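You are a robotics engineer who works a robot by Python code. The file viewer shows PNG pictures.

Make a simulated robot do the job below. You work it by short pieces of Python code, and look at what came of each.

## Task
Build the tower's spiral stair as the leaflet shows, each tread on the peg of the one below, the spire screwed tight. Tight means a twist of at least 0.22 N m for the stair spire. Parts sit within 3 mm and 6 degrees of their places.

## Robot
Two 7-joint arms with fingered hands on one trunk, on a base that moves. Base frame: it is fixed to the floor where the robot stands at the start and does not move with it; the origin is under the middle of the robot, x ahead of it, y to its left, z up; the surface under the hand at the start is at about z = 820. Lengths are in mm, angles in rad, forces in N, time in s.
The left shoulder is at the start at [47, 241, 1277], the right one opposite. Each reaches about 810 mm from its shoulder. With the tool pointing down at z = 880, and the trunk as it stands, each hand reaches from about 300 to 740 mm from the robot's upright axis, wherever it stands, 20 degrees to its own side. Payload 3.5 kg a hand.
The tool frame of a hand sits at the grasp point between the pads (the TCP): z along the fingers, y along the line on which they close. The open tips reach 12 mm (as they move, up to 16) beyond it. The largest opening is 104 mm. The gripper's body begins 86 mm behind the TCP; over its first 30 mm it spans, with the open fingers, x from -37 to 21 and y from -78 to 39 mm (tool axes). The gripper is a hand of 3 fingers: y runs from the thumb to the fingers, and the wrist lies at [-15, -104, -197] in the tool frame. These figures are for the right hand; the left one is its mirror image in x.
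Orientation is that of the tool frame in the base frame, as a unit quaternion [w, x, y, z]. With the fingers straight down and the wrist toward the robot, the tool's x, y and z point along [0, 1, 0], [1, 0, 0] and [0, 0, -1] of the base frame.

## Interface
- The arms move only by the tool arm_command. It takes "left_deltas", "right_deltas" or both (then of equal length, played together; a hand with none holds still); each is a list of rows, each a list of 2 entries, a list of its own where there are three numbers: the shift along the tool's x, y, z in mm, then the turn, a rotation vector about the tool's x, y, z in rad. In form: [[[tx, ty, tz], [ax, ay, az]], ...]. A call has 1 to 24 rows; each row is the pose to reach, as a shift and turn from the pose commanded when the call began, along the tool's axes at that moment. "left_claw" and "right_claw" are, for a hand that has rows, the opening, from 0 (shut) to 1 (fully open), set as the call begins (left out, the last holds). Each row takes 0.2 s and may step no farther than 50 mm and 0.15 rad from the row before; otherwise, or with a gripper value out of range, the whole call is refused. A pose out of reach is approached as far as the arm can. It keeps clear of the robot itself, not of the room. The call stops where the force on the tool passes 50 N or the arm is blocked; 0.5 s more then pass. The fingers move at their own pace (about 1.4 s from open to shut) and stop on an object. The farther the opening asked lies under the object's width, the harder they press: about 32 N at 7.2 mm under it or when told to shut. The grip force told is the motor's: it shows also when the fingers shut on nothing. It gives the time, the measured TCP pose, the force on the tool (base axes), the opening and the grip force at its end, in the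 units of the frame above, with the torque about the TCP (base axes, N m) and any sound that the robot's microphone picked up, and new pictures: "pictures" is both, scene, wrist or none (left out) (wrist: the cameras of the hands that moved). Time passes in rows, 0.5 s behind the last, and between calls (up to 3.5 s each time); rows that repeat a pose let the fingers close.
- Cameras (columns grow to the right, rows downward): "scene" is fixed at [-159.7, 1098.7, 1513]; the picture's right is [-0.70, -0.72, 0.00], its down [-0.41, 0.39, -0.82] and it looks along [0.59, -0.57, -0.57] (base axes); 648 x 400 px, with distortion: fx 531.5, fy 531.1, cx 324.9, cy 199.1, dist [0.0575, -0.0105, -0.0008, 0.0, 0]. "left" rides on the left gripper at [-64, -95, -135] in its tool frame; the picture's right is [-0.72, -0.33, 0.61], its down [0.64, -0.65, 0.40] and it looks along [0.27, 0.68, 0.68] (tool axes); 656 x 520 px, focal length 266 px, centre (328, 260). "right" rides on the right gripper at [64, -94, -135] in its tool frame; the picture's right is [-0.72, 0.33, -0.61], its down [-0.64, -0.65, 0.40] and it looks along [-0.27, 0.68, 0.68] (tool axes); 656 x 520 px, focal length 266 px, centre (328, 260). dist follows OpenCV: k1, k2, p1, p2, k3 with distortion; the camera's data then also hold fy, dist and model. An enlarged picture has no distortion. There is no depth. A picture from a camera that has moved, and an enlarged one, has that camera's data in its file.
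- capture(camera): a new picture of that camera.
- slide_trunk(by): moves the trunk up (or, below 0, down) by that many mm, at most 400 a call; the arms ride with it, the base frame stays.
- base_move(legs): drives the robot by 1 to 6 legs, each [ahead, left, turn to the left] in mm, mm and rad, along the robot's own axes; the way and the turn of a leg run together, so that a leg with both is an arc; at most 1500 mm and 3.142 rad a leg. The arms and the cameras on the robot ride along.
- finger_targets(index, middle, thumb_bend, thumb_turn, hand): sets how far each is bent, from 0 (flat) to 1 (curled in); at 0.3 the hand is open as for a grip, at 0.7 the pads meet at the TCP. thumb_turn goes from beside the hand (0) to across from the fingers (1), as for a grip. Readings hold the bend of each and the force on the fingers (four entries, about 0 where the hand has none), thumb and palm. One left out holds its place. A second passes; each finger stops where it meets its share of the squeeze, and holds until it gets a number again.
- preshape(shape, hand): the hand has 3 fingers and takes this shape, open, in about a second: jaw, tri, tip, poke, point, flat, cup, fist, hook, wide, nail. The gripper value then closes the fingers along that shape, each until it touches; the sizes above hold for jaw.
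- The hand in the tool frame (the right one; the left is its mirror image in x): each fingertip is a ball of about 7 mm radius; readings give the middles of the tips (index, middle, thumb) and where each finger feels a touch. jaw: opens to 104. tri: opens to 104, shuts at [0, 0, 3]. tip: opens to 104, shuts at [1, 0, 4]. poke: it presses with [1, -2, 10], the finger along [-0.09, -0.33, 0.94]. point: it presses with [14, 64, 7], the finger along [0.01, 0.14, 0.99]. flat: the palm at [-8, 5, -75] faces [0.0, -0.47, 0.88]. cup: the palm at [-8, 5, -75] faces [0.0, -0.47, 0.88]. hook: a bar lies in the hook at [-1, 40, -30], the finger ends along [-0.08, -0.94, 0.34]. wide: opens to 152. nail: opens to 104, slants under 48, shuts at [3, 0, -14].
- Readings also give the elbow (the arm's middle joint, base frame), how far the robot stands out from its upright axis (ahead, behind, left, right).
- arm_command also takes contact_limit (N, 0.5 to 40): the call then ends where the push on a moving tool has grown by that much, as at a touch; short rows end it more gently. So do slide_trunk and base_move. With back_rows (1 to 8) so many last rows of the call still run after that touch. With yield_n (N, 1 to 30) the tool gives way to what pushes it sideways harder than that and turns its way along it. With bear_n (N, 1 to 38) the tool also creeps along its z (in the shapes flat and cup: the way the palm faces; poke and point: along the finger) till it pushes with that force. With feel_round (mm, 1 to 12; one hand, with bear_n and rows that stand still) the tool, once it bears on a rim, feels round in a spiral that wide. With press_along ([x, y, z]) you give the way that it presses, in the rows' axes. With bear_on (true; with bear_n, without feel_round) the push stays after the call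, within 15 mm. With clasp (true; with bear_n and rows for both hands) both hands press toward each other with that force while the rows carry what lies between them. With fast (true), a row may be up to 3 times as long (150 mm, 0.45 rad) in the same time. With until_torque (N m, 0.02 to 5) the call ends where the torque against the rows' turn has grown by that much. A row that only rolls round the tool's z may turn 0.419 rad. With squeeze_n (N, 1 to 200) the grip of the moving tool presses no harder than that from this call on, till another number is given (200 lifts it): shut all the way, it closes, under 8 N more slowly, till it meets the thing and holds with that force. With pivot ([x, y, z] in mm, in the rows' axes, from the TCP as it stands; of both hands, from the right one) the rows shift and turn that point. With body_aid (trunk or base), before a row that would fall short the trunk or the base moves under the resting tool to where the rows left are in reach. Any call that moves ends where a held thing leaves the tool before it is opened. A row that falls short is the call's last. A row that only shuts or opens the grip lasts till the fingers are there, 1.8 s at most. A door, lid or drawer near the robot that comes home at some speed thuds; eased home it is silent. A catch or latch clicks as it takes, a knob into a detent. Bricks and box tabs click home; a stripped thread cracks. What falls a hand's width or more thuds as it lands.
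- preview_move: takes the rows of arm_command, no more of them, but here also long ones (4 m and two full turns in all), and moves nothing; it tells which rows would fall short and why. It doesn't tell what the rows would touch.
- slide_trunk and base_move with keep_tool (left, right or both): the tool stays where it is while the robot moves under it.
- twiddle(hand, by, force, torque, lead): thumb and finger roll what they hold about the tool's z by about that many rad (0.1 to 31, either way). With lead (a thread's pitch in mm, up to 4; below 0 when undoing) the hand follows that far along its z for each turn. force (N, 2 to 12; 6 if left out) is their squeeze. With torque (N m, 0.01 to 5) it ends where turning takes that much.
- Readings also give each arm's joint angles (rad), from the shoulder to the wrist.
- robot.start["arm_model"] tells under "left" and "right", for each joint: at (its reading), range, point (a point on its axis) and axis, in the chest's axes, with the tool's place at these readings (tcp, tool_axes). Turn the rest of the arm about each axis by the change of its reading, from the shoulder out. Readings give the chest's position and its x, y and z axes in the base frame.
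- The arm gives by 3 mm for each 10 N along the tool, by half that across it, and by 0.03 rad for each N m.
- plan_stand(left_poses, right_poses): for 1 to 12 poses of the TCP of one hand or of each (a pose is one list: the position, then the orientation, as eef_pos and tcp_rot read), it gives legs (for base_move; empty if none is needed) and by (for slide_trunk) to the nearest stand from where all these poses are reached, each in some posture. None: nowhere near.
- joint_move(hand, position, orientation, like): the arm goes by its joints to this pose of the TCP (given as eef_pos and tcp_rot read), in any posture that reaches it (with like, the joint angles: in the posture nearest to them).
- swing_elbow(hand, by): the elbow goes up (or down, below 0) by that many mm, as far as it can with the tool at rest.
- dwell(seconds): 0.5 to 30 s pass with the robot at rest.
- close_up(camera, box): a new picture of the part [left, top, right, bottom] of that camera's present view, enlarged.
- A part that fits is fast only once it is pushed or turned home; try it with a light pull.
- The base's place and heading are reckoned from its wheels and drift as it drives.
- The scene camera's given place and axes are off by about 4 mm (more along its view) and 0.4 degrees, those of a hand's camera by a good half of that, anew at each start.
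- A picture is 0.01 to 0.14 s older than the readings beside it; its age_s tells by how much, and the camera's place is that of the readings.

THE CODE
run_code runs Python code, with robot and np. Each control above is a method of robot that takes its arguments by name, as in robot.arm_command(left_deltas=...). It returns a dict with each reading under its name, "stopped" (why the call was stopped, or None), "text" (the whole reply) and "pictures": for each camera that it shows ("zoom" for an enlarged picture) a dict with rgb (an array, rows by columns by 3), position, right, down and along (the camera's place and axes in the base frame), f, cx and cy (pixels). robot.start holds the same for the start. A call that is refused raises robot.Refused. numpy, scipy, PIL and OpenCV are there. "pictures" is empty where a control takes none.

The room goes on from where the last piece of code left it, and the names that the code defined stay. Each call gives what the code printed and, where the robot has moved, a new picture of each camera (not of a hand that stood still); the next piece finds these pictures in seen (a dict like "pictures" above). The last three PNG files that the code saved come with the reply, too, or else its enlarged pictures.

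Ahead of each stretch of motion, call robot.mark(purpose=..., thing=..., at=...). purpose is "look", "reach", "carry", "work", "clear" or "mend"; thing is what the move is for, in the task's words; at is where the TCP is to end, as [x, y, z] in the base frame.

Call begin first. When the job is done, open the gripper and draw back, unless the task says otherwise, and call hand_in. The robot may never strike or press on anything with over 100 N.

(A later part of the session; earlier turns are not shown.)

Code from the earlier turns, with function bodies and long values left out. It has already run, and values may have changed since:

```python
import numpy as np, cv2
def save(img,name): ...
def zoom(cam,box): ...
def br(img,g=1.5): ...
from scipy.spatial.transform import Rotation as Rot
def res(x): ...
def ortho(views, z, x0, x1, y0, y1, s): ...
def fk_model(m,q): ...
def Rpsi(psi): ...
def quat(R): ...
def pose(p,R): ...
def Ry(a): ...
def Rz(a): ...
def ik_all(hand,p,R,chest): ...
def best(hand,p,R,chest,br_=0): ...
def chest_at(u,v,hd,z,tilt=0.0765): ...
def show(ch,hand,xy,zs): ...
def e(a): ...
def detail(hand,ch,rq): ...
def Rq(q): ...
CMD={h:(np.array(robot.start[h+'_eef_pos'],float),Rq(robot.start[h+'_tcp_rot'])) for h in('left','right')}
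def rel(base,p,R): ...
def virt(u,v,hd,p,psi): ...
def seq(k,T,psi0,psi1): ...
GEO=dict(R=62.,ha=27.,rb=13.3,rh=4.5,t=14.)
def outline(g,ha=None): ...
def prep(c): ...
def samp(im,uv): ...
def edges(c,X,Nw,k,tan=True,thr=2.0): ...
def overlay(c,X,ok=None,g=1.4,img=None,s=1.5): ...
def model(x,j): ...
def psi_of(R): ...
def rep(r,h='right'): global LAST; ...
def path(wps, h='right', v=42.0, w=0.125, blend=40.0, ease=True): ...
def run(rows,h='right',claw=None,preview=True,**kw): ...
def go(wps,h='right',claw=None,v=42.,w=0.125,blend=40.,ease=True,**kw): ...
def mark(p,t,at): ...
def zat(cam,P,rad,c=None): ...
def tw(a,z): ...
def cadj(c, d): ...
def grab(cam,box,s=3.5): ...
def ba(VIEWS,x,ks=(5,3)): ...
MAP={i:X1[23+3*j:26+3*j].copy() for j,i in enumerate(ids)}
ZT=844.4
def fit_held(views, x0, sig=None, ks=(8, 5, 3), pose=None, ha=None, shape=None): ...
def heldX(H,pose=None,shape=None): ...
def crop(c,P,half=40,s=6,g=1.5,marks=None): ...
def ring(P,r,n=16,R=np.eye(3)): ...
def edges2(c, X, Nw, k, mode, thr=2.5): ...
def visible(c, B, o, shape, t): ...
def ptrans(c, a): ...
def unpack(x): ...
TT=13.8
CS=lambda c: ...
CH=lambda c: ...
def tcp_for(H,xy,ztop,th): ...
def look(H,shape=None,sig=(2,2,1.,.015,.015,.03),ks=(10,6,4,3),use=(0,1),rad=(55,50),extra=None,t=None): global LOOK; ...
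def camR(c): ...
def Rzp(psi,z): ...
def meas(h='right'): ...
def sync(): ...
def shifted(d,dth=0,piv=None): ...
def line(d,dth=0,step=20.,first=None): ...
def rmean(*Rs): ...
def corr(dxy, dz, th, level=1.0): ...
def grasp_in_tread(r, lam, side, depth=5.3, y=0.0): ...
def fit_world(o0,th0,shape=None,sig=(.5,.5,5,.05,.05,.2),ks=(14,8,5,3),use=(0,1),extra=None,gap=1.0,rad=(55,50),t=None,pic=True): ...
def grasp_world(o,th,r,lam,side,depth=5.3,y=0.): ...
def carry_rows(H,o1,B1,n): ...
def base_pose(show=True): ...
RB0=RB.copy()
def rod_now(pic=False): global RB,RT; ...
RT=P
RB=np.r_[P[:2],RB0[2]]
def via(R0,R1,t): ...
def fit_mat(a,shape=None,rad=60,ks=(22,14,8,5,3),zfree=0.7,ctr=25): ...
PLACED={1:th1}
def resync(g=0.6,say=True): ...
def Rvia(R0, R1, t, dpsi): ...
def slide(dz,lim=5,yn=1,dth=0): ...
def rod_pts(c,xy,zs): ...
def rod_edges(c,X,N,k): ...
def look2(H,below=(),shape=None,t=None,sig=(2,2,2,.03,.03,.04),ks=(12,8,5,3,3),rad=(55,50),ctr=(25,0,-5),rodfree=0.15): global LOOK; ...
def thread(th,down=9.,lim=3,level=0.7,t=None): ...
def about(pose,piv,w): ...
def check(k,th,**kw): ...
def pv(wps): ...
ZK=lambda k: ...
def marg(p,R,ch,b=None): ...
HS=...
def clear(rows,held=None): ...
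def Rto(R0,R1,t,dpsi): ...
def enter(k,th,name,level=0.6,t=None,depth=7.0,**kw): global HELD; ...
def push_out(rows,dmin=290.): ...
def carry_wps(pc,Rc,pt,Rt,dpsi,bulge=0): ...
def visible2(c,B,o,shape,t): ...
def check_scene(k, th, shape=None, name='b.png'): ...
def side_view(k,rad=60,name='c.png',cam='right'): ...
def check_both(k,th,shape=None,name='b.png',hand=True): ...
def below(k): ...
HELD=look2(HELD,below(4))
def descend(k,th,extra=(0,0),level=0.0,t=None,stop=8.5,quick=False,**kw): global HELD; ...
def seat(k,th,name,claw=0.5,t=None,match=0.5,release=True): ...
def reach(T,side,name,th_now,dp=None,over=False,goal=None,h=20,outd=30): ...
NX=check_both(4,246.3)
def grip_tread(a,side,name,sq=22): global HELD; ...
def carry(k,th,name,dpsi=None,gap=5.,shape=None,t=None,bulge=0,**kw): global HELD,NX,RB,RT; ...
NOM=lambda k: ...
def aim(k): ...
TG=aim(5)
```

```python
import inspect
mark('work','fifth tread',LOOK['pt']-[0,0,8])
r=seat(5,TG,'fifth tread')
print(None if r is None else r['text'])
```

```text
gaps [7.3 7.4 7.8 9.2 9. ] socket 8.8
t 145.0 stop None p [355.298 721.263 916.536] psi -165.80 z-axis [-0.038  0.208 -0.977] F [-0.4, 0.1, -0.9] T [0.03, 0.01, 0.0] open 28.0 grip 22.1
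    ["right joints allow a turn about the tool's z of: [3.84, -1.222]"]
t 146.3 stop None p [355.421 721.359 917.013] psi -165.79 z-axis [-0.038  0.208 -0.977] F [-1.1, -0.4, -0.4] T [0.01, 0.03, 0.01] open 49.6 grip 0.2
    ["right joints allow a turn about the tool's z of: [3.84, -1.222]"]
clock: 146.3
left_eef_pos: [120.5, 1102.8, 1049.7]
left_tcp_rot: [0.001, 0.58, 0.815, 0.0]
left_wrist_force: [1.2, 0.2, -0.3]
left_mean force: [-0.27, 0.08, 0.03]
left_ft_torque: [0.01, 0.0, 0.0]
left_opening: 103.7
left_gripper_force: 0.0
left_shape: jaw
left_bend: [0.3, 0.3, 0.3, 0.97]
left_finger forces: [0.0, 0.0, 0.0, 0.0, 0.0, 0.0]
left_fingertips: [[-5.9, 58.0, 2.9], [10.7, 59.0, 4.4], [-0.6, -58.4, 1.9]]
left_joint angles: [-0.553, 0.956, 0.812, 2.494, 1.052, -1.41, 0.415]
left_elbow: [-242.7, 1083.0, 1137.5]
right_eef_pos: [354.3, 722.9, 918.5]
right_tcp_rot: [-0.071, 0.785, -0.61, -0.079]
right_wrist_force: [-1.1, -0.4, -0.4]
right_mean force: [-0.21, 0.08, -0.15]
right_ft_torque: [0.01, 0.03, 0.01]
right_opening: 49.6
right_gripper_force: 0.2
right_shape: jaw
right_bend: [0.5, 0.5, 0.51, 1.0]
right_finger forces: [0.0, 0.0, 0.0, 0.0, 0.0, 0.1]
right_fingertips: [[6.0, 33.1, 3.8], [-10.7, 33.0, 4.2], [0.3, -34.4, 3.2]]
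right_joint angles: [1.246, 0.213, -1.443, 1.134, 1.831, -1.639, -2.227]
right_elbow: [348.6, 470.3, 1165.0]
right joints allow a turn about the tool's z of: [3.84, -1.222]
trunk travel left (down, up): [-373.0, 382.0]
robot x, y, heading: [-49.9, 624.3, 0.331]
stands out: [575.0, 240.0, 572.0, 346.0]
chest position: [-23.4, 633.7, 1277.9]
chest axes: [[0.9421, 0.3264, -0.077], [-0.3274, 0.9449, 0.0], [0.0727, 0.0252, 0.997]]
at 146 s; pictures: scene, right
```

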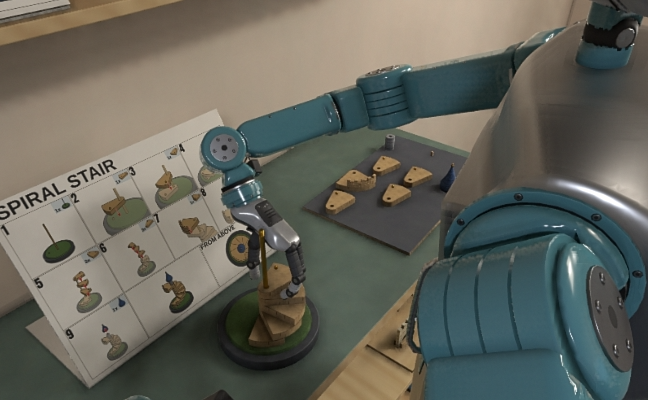

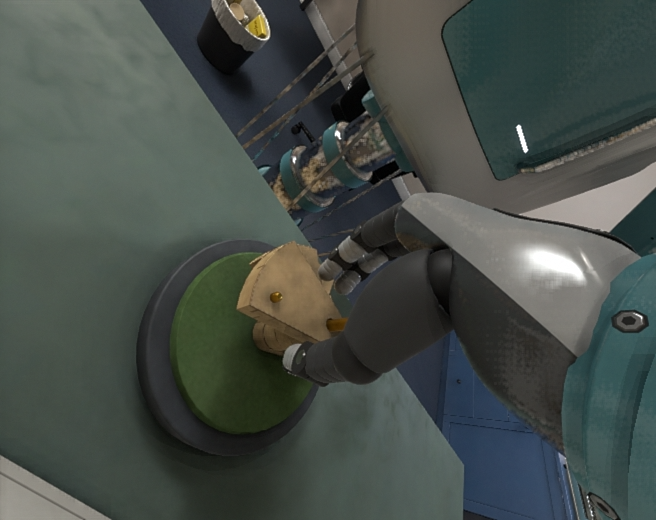

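```python
PLACED[5]=TG
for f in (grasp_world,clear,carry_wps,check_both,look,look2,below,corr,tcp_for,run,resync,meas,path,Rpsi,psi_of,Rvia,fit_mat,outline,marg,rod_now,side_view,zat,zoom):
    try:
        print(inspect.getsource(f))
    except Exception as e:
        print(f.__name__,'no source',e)
print(GEO,TT,MAP)
```

```text
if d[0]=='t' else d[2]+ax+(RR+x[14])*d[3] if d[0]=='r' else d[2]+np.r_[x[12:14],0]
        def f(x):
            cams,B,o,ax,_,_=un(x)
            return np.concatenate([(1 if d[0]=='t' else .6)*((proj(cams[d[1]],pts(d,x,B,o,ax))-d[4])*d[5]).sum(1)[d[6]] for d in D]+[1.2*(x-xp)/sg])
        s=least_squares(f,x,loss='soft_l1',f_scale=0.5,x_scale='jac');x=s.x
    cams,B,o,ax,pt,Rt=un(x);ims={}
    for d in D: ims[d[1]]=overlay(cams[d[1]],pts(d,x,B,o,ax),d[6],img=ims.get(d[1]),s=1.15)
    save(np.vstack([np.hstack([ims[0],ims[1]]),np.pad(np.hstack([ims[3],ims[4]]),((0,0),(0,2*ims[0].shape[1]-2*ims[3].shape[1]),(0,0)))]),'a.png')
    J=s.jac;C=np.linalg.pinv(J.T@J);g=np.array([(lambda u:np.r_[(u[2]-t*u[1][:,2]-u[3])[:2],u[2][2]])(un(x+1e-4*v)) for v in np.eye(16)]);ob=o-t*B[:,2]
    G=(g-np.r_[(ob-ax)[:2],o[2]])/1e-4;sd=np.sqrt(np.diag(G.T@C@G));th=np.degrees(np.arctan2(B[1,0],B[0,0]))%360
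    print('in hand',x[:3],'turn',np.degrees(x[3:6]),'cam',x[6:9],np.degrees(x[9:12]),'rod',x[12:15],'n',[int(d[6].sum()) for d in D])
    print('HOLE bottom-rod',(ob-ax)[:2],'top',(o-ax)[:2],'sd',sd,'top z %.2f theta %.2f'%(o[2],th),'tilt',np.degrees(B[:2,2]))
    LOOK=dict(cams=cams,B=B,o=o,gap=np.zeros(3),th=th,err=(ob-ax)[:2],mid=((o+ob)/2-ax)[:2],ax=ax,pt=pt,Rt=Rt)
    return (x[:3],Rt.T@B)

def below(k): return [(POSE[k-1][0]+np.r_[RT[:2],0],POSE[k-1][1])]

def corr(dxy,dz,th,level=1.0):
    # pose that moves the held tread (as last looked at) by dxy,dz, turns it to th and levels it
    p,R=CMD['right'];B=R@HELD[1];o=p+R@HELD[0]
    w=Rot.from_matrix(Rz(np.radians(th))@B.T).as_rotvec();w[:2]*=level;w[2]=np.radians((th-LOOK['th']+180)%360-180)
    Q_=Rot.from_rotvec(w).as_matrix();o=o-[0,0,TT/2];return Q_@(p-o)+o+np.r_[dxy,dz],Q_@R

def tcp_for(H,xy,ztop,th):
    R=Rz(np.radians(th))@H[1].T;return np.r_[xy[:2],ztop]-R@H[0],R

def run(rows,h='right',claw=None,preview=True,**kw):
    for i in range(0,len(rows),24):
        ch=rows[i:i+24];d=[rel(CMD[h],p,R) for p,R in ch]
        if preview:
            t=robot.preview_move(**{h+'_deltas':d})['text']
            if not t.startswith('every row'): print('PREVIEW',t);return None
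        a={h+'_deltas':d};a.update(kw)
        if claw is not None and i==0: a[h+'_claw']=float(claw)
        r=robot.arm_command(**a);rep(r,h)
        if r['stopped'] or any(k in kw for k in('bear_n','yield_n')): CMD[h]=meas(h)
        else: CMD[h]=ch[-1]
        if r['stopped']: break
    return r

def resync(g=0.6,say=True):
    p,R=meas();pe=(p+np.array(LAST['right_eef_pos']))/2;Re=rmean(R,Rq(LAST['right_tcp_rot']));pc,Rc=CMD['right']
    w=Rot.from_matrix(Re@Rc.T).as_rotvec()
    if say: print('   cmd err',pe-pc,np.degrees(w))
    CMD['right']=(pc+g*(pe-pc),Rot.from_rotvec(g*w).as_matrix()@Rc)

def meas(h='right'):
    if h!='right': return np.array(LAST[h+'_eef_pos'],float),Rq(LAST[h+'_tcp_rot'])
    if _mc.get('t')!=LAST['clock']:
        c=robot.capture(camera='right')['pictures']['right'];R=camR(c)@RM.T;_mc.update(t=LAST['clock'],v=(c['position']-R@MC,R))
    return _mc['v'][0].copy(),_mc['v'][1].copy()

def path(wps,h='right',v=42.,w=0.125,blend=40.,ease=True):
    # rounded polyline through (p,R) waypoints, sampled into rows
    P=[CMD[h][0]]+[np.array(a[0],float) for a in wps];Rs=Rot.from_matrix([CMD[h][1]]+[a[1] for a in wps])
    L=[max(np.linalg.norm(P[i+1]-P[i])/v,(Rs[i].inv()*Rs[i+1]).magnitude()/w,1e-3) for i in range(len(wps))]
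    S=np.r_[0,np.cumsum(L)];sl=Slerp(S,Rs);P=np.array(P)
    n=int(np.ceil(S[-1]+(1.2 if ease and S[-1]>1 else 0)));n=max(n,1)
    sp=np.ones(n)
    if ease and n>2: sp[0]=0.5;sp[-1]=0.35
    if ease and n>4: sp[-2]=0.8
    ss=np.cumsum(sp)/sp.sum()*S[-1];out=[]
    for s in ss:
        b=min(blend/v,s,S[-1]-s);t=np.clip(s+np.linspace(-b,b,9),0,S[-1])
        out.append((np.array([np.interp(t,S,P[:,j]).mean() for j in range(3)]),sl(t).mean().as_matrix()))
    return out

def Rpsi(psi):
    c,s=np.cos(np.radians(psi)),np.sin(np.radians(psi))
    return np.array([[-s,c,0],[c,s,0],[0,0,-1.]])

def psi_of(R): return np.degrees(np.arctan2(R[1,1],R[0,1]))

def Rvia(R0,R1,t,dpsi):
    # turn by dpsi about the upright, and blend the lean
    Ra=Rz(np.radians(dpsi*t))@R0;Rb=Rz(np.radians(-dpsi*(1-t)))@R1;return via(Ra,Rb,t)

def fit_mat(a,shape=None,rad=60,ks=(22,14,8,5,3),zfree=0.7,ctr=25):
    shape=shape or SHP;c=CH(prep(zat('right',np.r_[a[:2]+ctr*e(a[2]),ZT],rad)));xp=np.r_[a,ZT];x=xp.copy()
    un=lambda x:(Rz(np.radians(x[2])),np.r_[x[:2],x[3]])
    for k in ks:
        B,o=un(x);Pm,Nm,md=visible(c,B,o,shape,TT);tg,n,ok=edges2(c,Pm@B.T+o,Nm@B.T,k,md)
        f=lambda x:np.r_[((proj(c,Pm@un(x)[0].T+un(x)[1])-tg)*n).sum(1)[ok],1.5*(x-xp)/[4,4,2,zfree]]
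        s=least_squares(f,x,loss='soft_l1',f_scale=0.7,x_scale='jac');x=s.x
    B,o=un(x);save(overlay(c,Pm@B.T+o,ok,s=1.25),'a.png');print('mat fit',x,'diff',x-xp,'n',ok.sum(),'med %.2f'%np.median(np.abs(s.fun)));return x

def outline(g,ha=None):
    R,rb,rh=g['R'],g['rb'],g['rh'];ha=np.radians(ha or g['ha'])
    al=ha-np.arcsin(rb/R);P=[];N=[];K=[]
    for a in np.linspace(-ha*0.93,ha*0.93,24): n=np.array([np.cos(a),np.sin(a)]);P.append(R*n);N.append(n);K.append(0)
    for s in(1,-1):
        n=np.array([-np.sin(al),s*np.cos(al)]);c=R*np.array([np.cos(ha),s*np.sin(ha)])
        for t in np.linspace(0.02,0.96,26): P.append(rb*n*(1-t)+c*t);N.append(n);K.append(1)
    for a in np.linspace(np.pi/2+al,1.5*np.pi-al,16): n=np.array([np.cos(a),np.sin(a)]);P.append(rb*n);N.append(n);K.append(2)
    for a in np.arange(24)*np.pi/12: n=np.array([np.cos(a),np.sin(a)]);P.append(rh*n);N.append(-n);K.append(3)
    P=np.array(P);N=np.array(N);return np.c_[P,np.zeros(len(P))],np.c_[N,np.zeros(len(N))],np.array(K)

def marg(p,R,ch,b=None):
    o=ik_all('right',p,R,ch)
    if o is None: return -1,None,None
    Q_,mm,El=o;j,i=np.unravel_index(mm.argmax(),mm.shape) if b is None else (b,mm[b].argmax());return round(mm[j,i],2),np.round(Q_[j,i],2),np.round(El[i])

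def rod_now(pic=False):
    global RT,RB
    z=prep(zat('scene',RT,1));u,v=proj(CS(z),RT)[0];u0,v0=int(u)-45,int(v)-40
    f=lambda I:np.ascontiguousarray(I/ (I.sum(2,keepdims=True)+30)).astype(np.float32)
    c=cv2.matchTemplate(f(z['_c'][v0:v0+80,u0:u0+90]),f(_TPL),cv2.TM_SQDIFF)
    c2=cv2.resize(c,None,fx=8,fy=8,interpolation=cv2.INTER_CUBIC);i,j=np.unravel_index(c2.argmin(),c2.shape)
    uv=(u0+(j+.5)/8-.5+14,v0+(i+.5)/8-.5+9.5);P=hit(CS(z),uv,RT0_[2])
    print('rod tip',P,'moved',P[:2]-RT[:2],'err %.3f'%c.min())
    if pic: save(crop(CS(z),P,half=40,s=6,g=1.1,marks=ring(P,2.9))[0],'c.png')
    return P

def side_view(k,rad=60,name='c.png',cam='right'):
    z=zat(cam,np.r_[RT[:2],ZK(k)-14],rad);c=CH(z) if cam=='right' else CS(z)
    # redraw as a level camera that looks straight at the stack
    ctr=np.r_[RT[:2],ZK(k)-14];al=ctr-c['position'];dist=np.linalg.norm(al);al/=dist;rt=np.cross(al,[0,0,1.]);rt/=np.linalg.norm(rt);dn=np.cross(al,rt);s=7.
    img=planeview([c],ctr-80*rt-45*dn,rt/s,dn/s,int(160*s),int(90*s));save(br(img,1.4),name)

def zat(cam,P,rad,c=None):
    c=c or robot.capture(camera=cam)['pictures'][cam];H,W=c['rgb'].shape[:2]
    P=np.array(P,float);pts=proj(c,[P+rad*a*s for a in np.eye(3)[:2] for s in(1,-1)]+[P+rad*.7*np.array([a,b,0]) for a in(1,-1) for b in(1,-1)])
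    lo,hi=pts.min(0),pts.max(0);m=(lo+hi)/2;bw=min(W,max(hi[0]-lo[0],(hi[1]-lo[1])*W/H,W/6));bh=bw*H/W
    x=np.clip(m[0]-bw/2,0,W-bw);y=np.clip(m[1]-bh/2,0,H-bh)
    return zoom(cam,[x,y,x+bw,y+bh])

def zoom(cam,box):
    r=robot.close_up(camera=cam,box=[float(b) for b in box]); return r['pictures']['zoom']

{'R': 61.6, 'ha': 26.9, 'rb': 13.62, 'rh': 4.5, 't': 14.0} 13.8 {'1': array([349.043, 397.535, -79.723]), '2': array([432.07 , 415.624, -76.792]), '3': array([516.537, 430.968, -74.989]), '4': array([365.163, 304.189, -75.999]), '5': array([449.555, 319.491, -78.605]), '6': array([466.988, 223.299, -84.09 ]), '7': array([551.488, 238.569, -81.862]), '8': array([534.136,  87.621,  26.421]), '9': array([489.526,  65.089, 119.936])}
at 146 s; pictures: none, as the robot has not moved
```

```python
tips=np.array([[6,7,4],[-11,7,4],[0,-8,3.]]);
for side,(r_,l_,d_) in ((1,(16.5,12,5.6)),(-1,(17,10,5)),(-1,(16.5,12,5.6)),(-1,(16.5,8,5.0))):
    pg,Rg=grasp_in_tread(r_,l_,side,d_,1.)
    tp=np.array([[6,22,4],[-10.7,22,4.2],[0.3,-23,3.2]])
    print(side,r_,l_,d_,'tcp',pg,'z',Rg[:,2],'\n',np.round(pg+tp@Rg.T,1))
print(HS)
```

```text
1 16.5 12 5.6 tcp [17.228 -1.    -2.176] z [-0.208  0.    -0.978] 
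 [[ 22.3 -23.   -7.3]
 [  5.9 -23.   -4.1]
 [ 16.9  22.   -5.4]]
-1 17 10 5 tcp [17.608  1.    -1.553] z [-0.174  0.    -0.985] 
 [[ 11.   23.   -4.5]
 [ 27.4  23.   -7.5]
 [ 16.8 -22.   -4.7]]
-1 16.5 12 5.6 tcp [17.228  1.    -2.176] z [-0.208  0.    -0.978] 
 [[ 10.5  23.   -4.8]
 [ 26.8  23.   -8.5]
 [ 16.3 -22.   -5.2]]
-1 16.5 8 5.0 tcp [16.987  1.    -1.534] z [-0.139  0.    -0.99 ] 
 [[ 10.5  23.   -4.7]
 [ 27.   23.   -7.2]
 [ 16.2 -22.   -4.7]]
[[   6.   34.    4.    8.]
 [   6.   46.  -14.   10.]
 [   6.   57.  -42.   11.]
 [   6.   45.  -72.   13.]
 [ -11.   34.    4.    8.]
 [ -11.   46.  -14.   10.]
 [ -11.   57.  -42.   11.]
 [ -11.   45.  -72.   13.]
 [   0.  -35.    3.    8.]
 [   0.  -45.  -15.   11.]
 [   0.  -45.  -45.   15.]
 [   0.  -35.  -70.   20.]
 [  -2.   25.  -92.   24.]
 [  -2.  -10. -105.   24.]
 [  -5.  -42. -120.   28.]
 [ -15.  -68. -149.   48.]
 [ -15. -104. -197.   55.]
 [  64.  -94. -135.   26.]
 [  40. -100. -165.   20.]]
at 146 s; pictures: none, as the robot has not moved
```

```python
GR,GL,GD=16.5,9,5.2
pg_,Rg_=grasp_world(np.r_[MAP['3'][:2],ZT],MAP['3'][2],GR,GL,-1,GD,1)
dp=(psi_of(Rg_)-psi_of(CMD['right'][1]))%360-360;print(psi_of(Rg_),dp)
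_c=CMD['right']
rows,pg,Rg=reach('3',-1,'sixth tread',283.6,dp=dp)
print(len(rows))
t=robot.preview_move(right_deltas=[rel(CMD['right'],*a) for a in (rows if len(rows)<=24 else rows[1::2]+[rows[-1]])])['text'];print(t)
for p,R in rows: print(np.round(p),round(psi_of(R)))
```

```text
15.010842795883766 -178.87410069917962
   cmd err [-0.728  0.886  0.891] [ 0.265 -0.001  0.33 ]
26 turn -179
rod [  8  11  25  44  62  83  99 104 109 115 123 134 146 157 169 183 198 214 231 249 268 287 286 283 283 283] leaflet 78 spire 180
low [905 913 932 951 952 952 950 947 943 939 935 931 928 924 921 917 914 911 908 905 902 899 895 888 862 849]
26
every row is in reach
right fingertips at the last pose, as now bent (base frame): [[552.0, 431.0, 860.0], [556.0, 415.0, 857.0], [489.0, 407.0, 860.0]]
[356. 721. 923.] -166
[357. 714. 939.] -166
[366. 686. 965.] -168
[380. 659. 965.] -176
[394. 633. 965.] 176
[408. 608. 965.] 168
[415. 596. 962.] 160
[421. 586. 959.] 152
[427. 576. 955.] 144
[433. 566. 952.] 136
[438. 556. 949.] 128
[444. 546. 945.] 120
[450. 536. 942.] 112
[456. 526. 939.] 104
[462. 516. 935.] 96
[468. 507. 932.] 88
[473. 497. 928.] 80
[479. 487. 925.] 72
[485. 477. 922.] 64
[491. 467. 918.] 56
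[497. 457. 915.] 48
[502. 447. 912.] 40
[508. 437. 908.] 32
[514. 427. 902.] 24
[519. 418. 876.] 18
[521. 414. 863.] 15
at 146 s; pictures: scene
```

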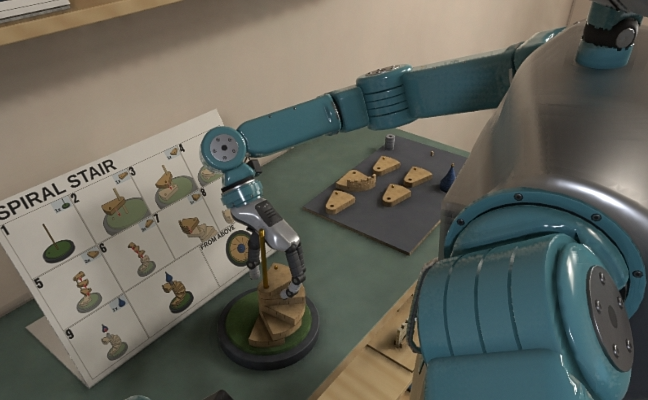

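```python
from scipy.interpolate import PchipInterpolator
def spline_rows(knots,ts,dp,R0,R1,n=24,p0=None):
    # knots: {row:pos}; ts: fraction of the turn at each row
    ks=sorted(knots);f=PchipInterpolator([0]+ks,np.array([CMD['right'][0] if p0 is None else p0]+[knots[k] for k in ks]))
    return [(f(i+1),Rvia(R0,R1,ts[i],dp)) for i in range(n)]
pc,Rc=CMD['right'];out=np.r_[e(283.6),0];u=(pg-pc)*[1,1,0];u/=np.linalg.norm(u)
st=np.r_[0,1,5.5,[8.35]*20,5.4];ts=np.cumsum(st)/st.sum()
rows=spline_rows({1:pc+[0,0,6]+out,2:pc+[0,0,21]+7*out,3:pc+[0,0,38]+24*out,5:pc+[0,0,52]+45*out+25*u,20:pg-16*u+[0,0,62],22:pg-2*u+[0,0,38],24:pg+[0,0,20]},ts,dp,Rc,Rg)
clear(rows)
print(max(Rot.from_matrix(a[1].T@b[1]).magnitude() for a,b in zip(rows[:-1],rows[1:])))
mark('reach','sixth tread',pg)
r=run(rows,claw=0.5)
if r: 
    print(r['right_joint angles'])
    x=fit_mat(MAP['3'],zfree=1.0);NX=check_both(5,PLACED[5])
```

```text
rod [  8  10  20  32  42  56  66  76  88 103 120 140 160 179 199 221 242 263 284 304 310 302 291 284] leaflet 86 spire 180
low [905 913 929 944 952 956 955 953 951 948 944 940 936 931 925 919 913 906 899 892 880 867 857 849]
0.14692860052770626
t 151.6 stop None p [522.967 416.755 862.962] psi 15.00 z-axis [-0.042  0.157 -0.987] F [0.5, 0.0, 0.5] T [0.01, -0.01, 0.01] open 50.1 grip 0.1
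    ["right joints allow a turn about the tool's z of: [2.793, -0.175]"]
[0.836, 1.232, -1.321, 1.684, 0.766, -0.506, 0.969]
mat fit [516.184 429.469 -75.091 845.093] diff [-0.353 -1.499 -0.102  0.693] n 74 med 0.26
tread 5 theta 283.86 step 35.61 hole above seat 1.86 socket -0.87 tilt [ 0.42  -3.306] n [98] next 319.62
at 152 s; pictures: scene, right, a.png, b.png
```

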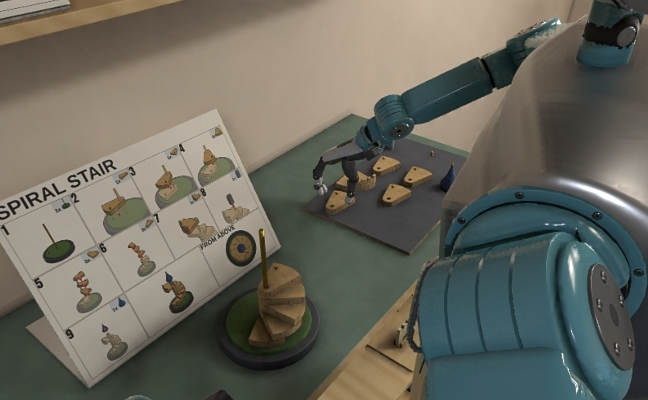

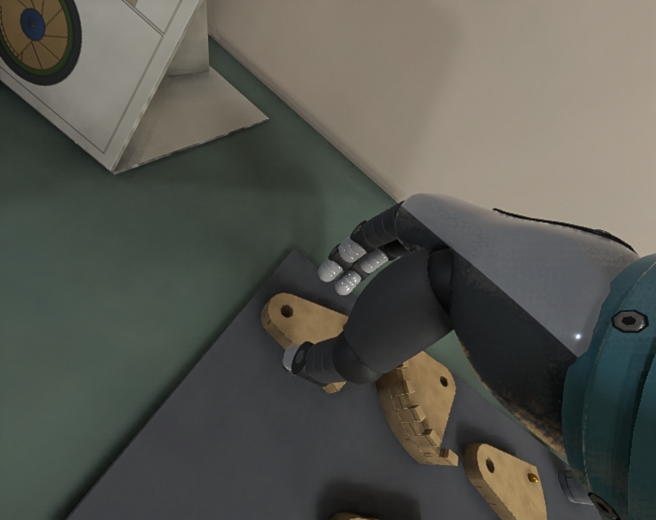

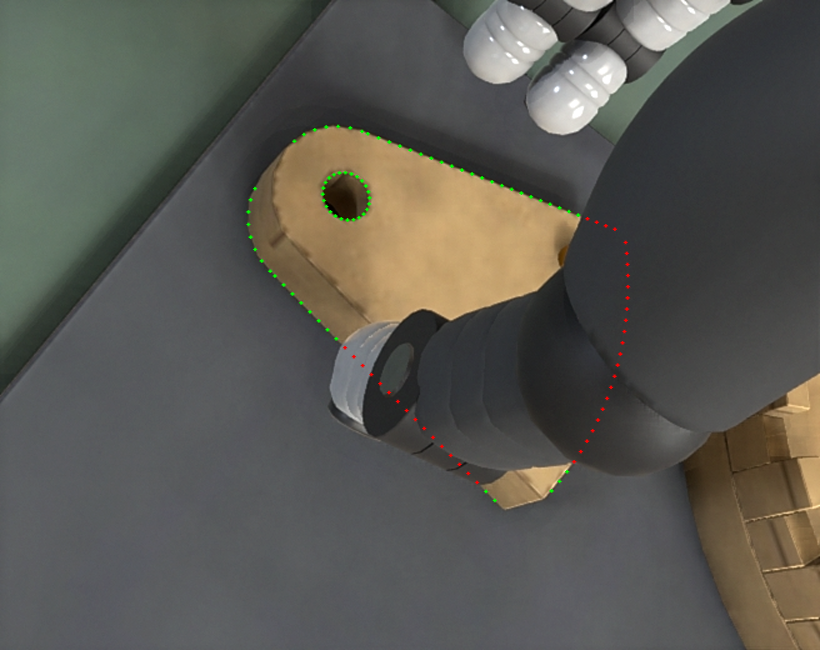

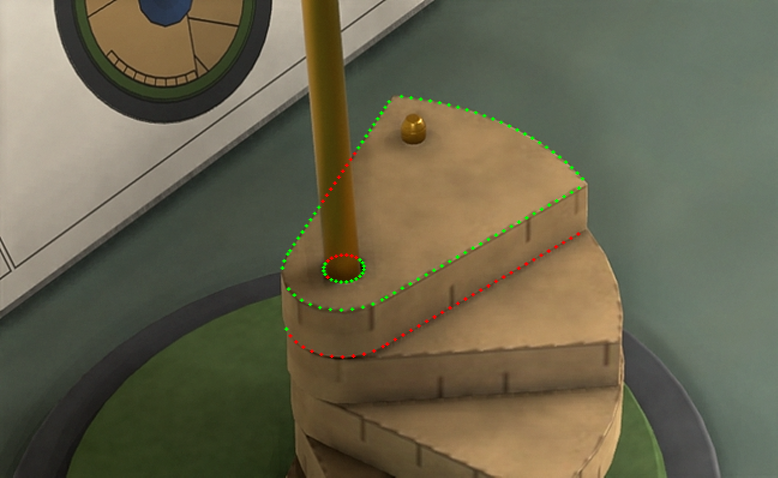

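```python
LZ1=prep(zat('right',np.r_[np.array([578,297])+25*e(140.7),850],62))
save(br(LZ1['rgb'],1.3),'c.png')
r=grip_tread(x,-1,'sixth tread')
```

```text
cmd err [0.966 1.966 0.074] [ 0.327  0.13  -0.012]
t 154.0 stop stopped in row 8 (right hand): the force on the tool changed by as much as was asked; the commanded pose now lies on the row's line, as far along as the tool got p [522.349 413.91  840.893] psi 15.12 z-axis [-0.038  0.152 -0.988] F [-0.5, 1.0, 2.1] T [-0.04, -0.1, -0.02] open 51.3 grip 0.1
    ["right joints allow a turn about the tool's z of: [2.793, -0.175]", "stopped in row 8 (right hand): the force on the tool changed by as much as was asked; the commanded pose now lies on the row's line, as far along as the tool got"]
down at [ 0.813  0.657 -2.249] [0.0, 1.9, 0.0, 0.0, 0.0, 0.0]
t 155.6 stop None p [522.326 413.93  840.232] psi 15.13 z-axis [-0.04   0.153 -0.988] F [-0.3, -0.6, -0.3] T [-0.01, 0.01, -0.01] open 30.8 grip 22.2
    ["right joints allow a turn about the tool's z of: [2.793, -0.175]"]
[12.6, 7.3, 0.0, 0.0, 19.6, 0.0] [[6.2, 18.7, 4.1], [-11.5, 24.2, 2.3], [0.5, -26.1, 2.3]]
in hand [14.961 -2.891 -0.823] turn [-0.011  0.541  0.521] scene gap [0. 0. 0.] n [67, 0] med 0.19
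hole-rod [ 162.265 -309.579] scene [ 162.265 -309.579] top z 843.40 theta -74.35 tilt deg [ 0.082 -0.608]
at 156 s; pictures: scene, right, c.png, a.png
```

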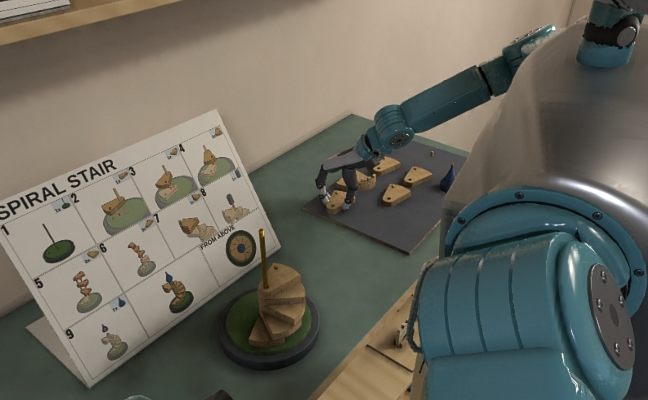

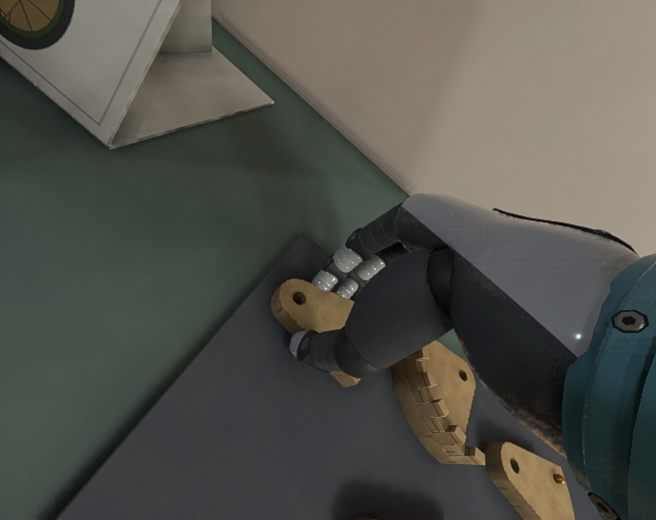

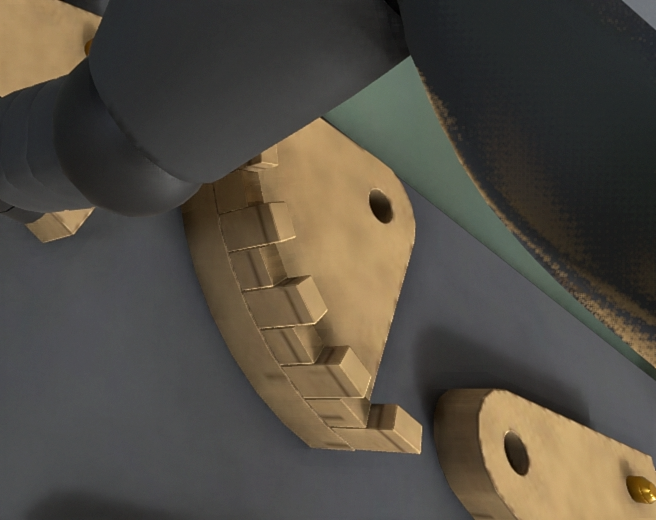

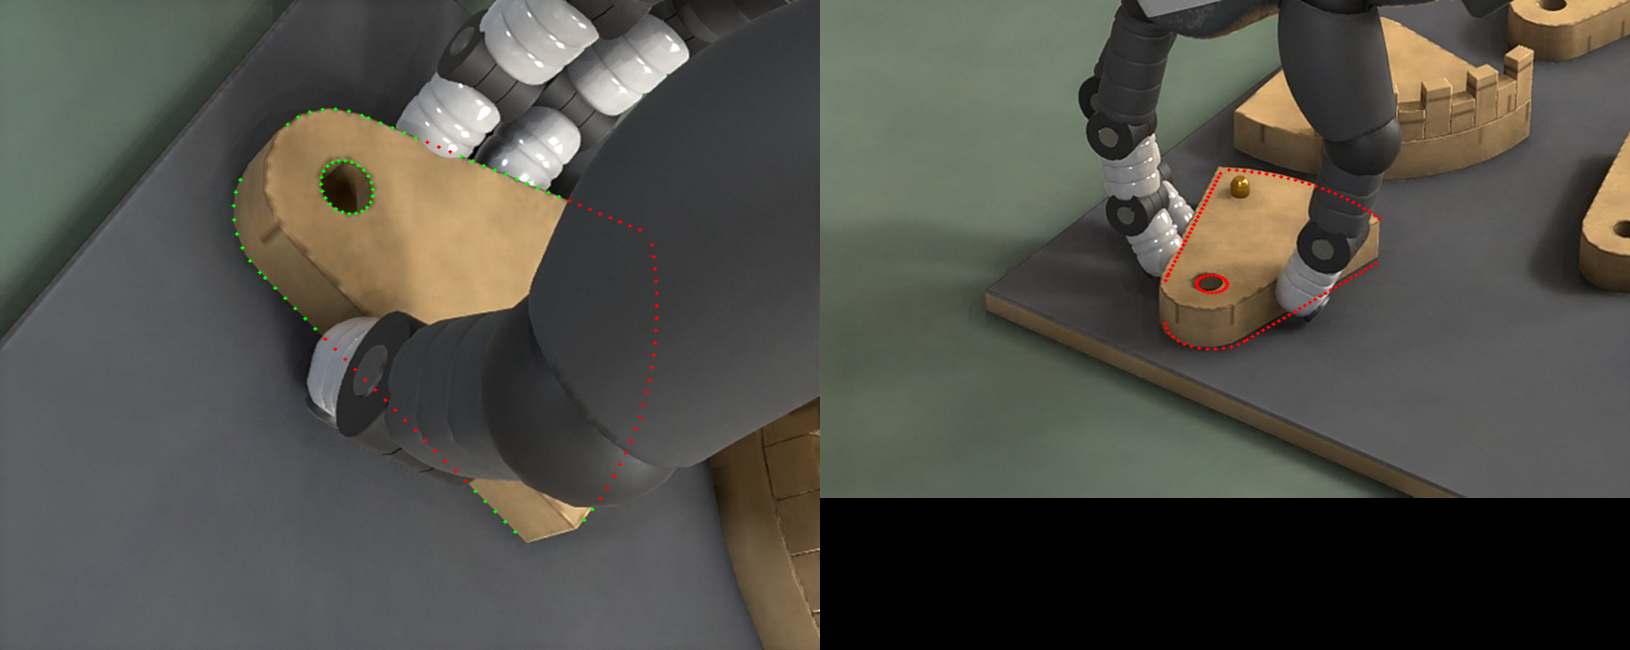

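```python
LZ2=prep(zat('right',np.r_[np.array([578,297])+25*e(140.7),850],62))
pc,Rc=CMD['right'];pt,Rt=tcp_for(HELD,RT,RT[2]+20,319.6)
SH=np.array([73,412,1278.])
for b in(0,40):
    rows=path(carry_wps(pc,Rc,pt,Rt,psi_of(Rt)-psi_of(Rc),b),blend=16)
    print(b,len(rows),[int(np.linalg.norm(p+R@[-15,-104,-197]-SH)) for p,R in rows])
```

```text
0 13 [428, 405, 383, 364, 347, 334, 324, 319, 318, 319, 325, 332, 334]
40 13 [428, 406, 392, 381, 373, 370, 364, 354, 348, 344, 337, 335, 334]
at 156 s; pictures: 864_zoom.png
```

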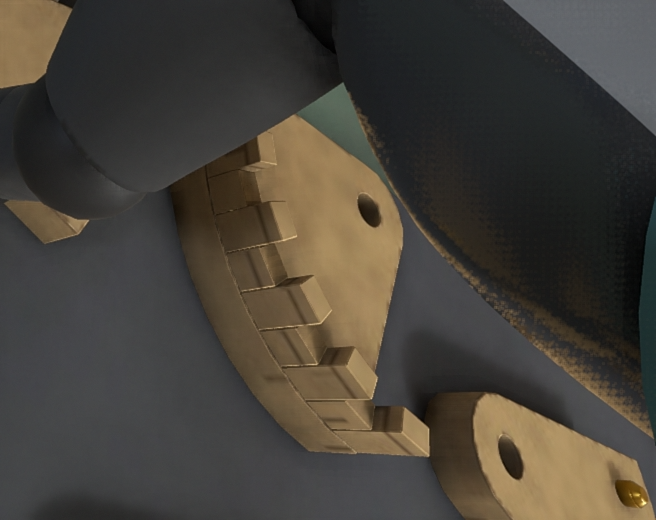

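```python
r=carry(6,aim(6),'sixth tread');TG=aim(6);print(TG)
```

```text
rod tip [ 353.505  736.794 1034.957] moved [ 0.061 -0.095] err 0.060
   cmd err [ 1.277  0.712 -0.331] [ 0.141 -0.134  0.269]
rod [284 283 273 251 232 217 192 160 129  98  61] leaflet 86 spire 167
low [ 829  838  857  891  917  942  967  992 1017 1041 1055]
t 158.9 stop None p [ 364.16   732.06  1051.406] psi 48.79 z-axis [-0.109  0.098 -0.989] F [1.4, 0.7, -1.2] T [0.02, -0.01, 0.02] open 30.2 grip 22.2
    ["right joints allow a turn about the tool's z of: [2.094, -3.665]"]
14 [12.4, 6.7, 0.1, 0.1, 19.1, 0.1] [1.274, 0.611, -1.276, 2.122, 0.904, -1.293, 0.986]
tread 5 theta 283.96 step 35.72 hole above seat 1.95 socket -0.85 tilt [ 0.333 -3.382] n [100, 71] next 319.57
in hand [14.849 -2.424 -0.81 ] turn [-0.168  0.56  -0.538] cam [0.746 0.509 1.145] [-0.055  0.012  0.031] rod [ 0.01  -0.012 -0.099] n [63, 79, 48, 58, 42, 10, 67, 71]
HOLE bottom-rod [-0.724  2.73 ] top [-0.609  2.667] sd [0.124 0.086 0.138] top z 1053.64 theta 318.72 tilt [ 0.477 -0.262]
318.9724523159898
at 159 s; pictures: scene, right, b.png, a.png
```

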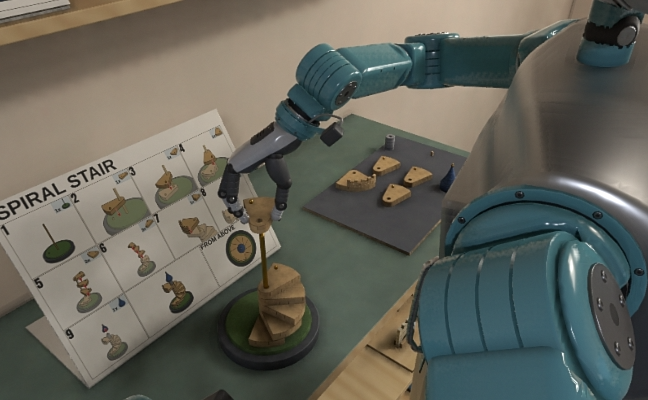

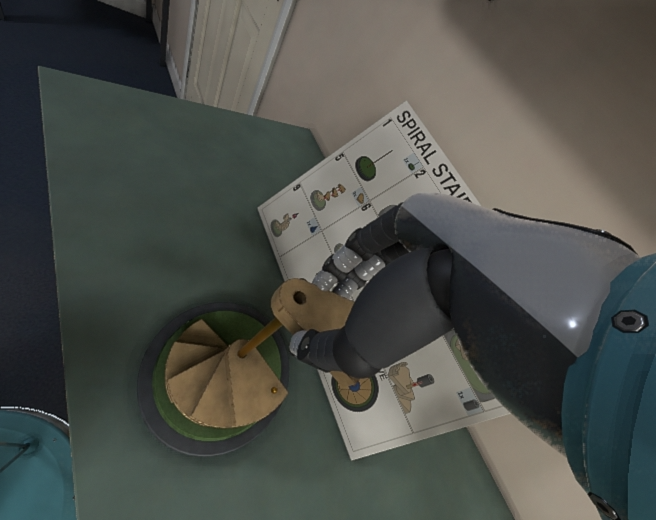

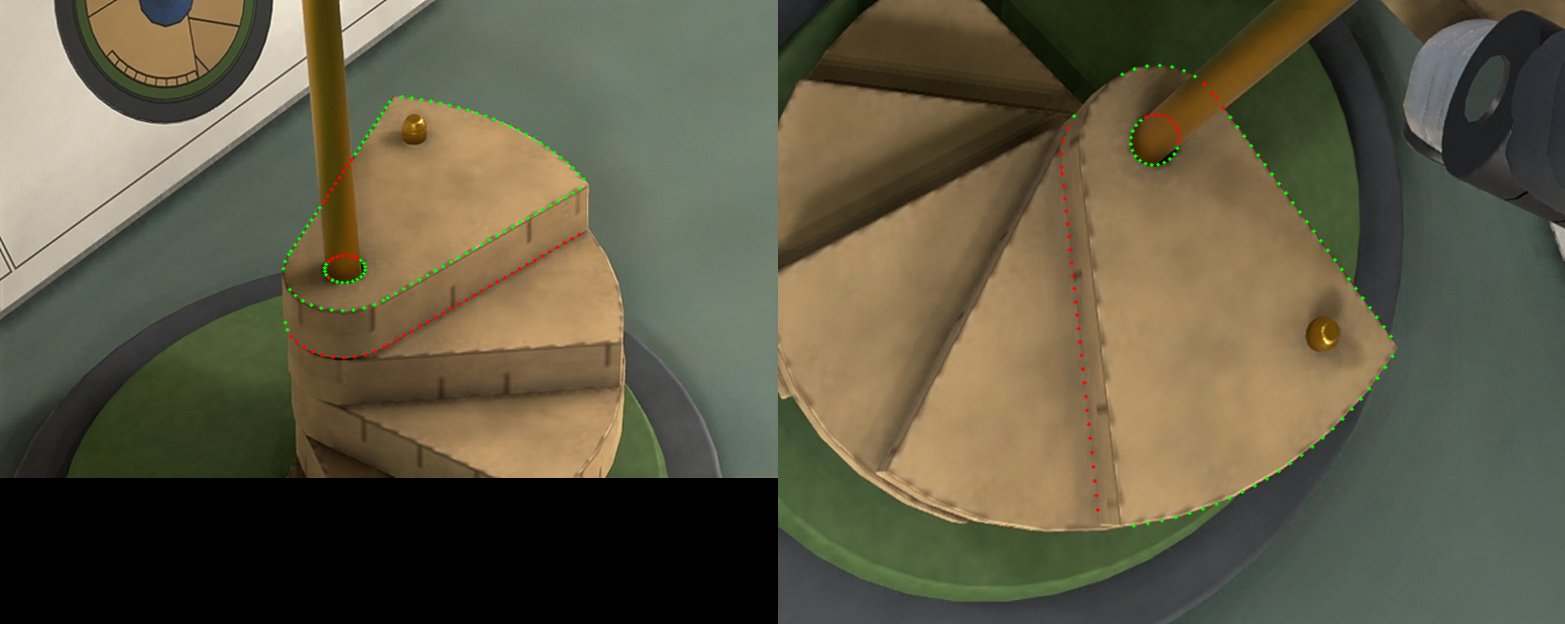

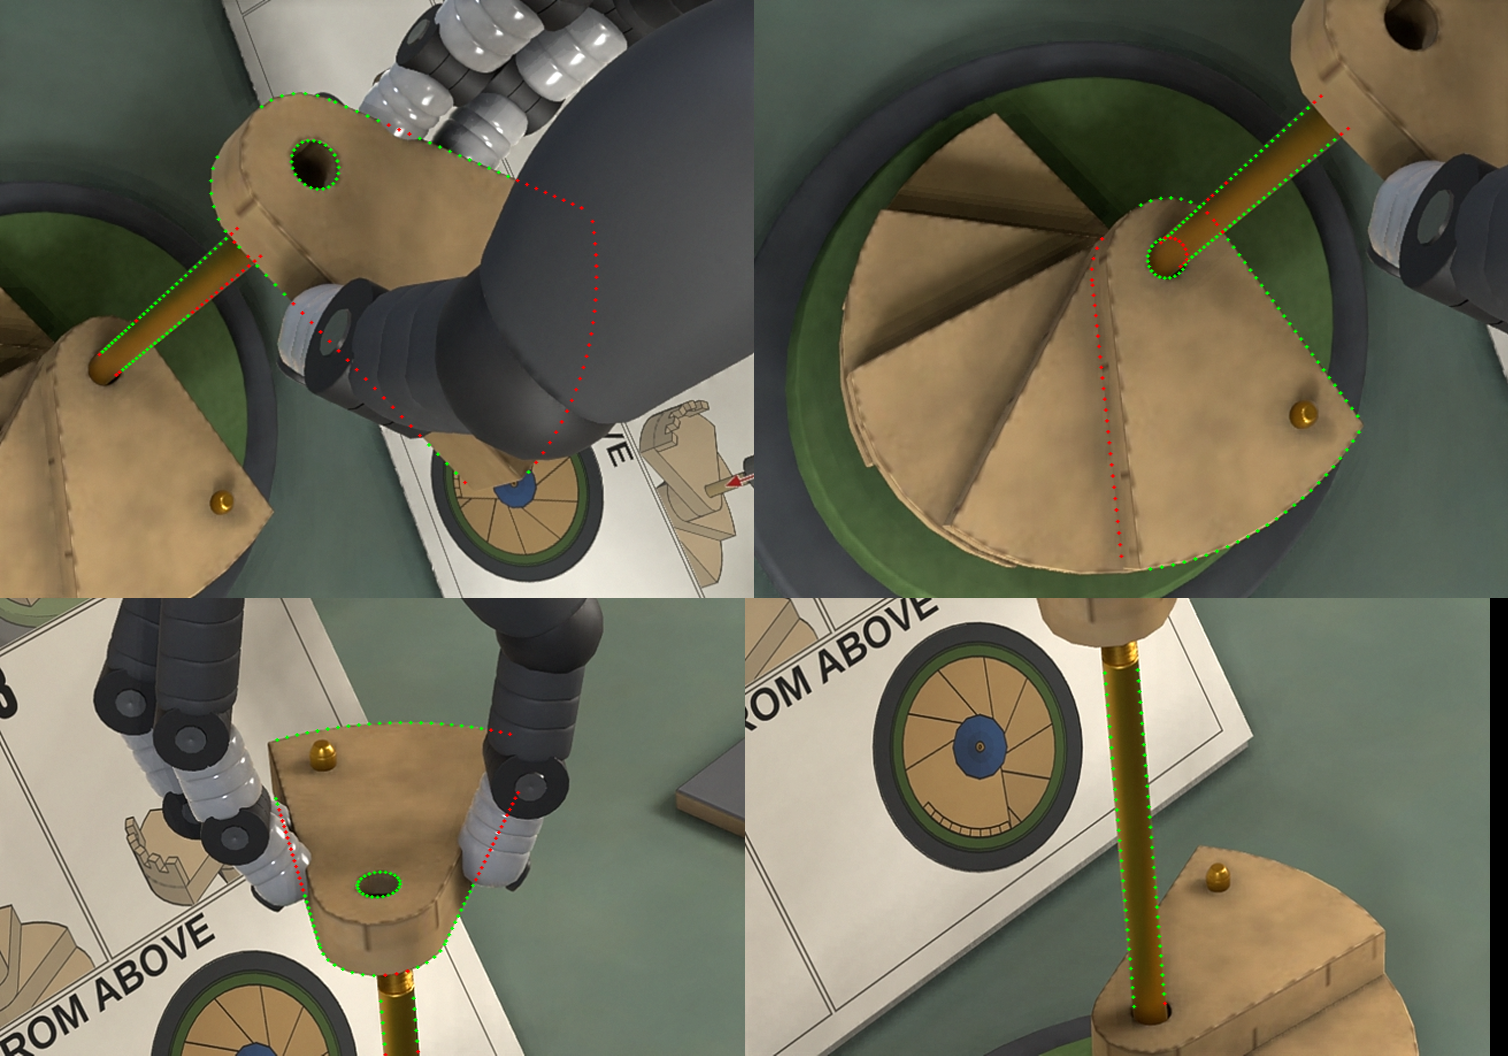

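```python
TG=319.3
r=enter(6,TG,'sixth tread',level=0.6,depth=7.5)
```

```text
t 160.4 stop None p [ 366.052  728.461 1037.772] psi 49.30 z-axis [-0.104  0.09  -0.991] F [-0.6, 0.6, -0.3] T [0.04, 0.04, -0.01] open 30.2 grip 21.5
    ["right joints allow a turn about the tool's z of: [2.094, -3.665]"]
in hand [14.832 -2.419 -0.895] turn [-0.026  0.209  0.003] cam [0.371 0.219 0.083] [ 0.045 -0.012  0.119] rod [ 0.014 -0.015 -0.097] n [61, 79, 50, 50, 53, 14, 63, 69]
HOLE bottom-rod [ 0.151 -0.757] top [ 0.231 -0.78 ] sd [0.119 0.079 0.138] top z 1040.75 theta 319.23 tilt [ 0.333 -0.092]
exec err [ 0.167 -0.772 -0.568]
at 160 s; pictures: scene, right, a.png
```

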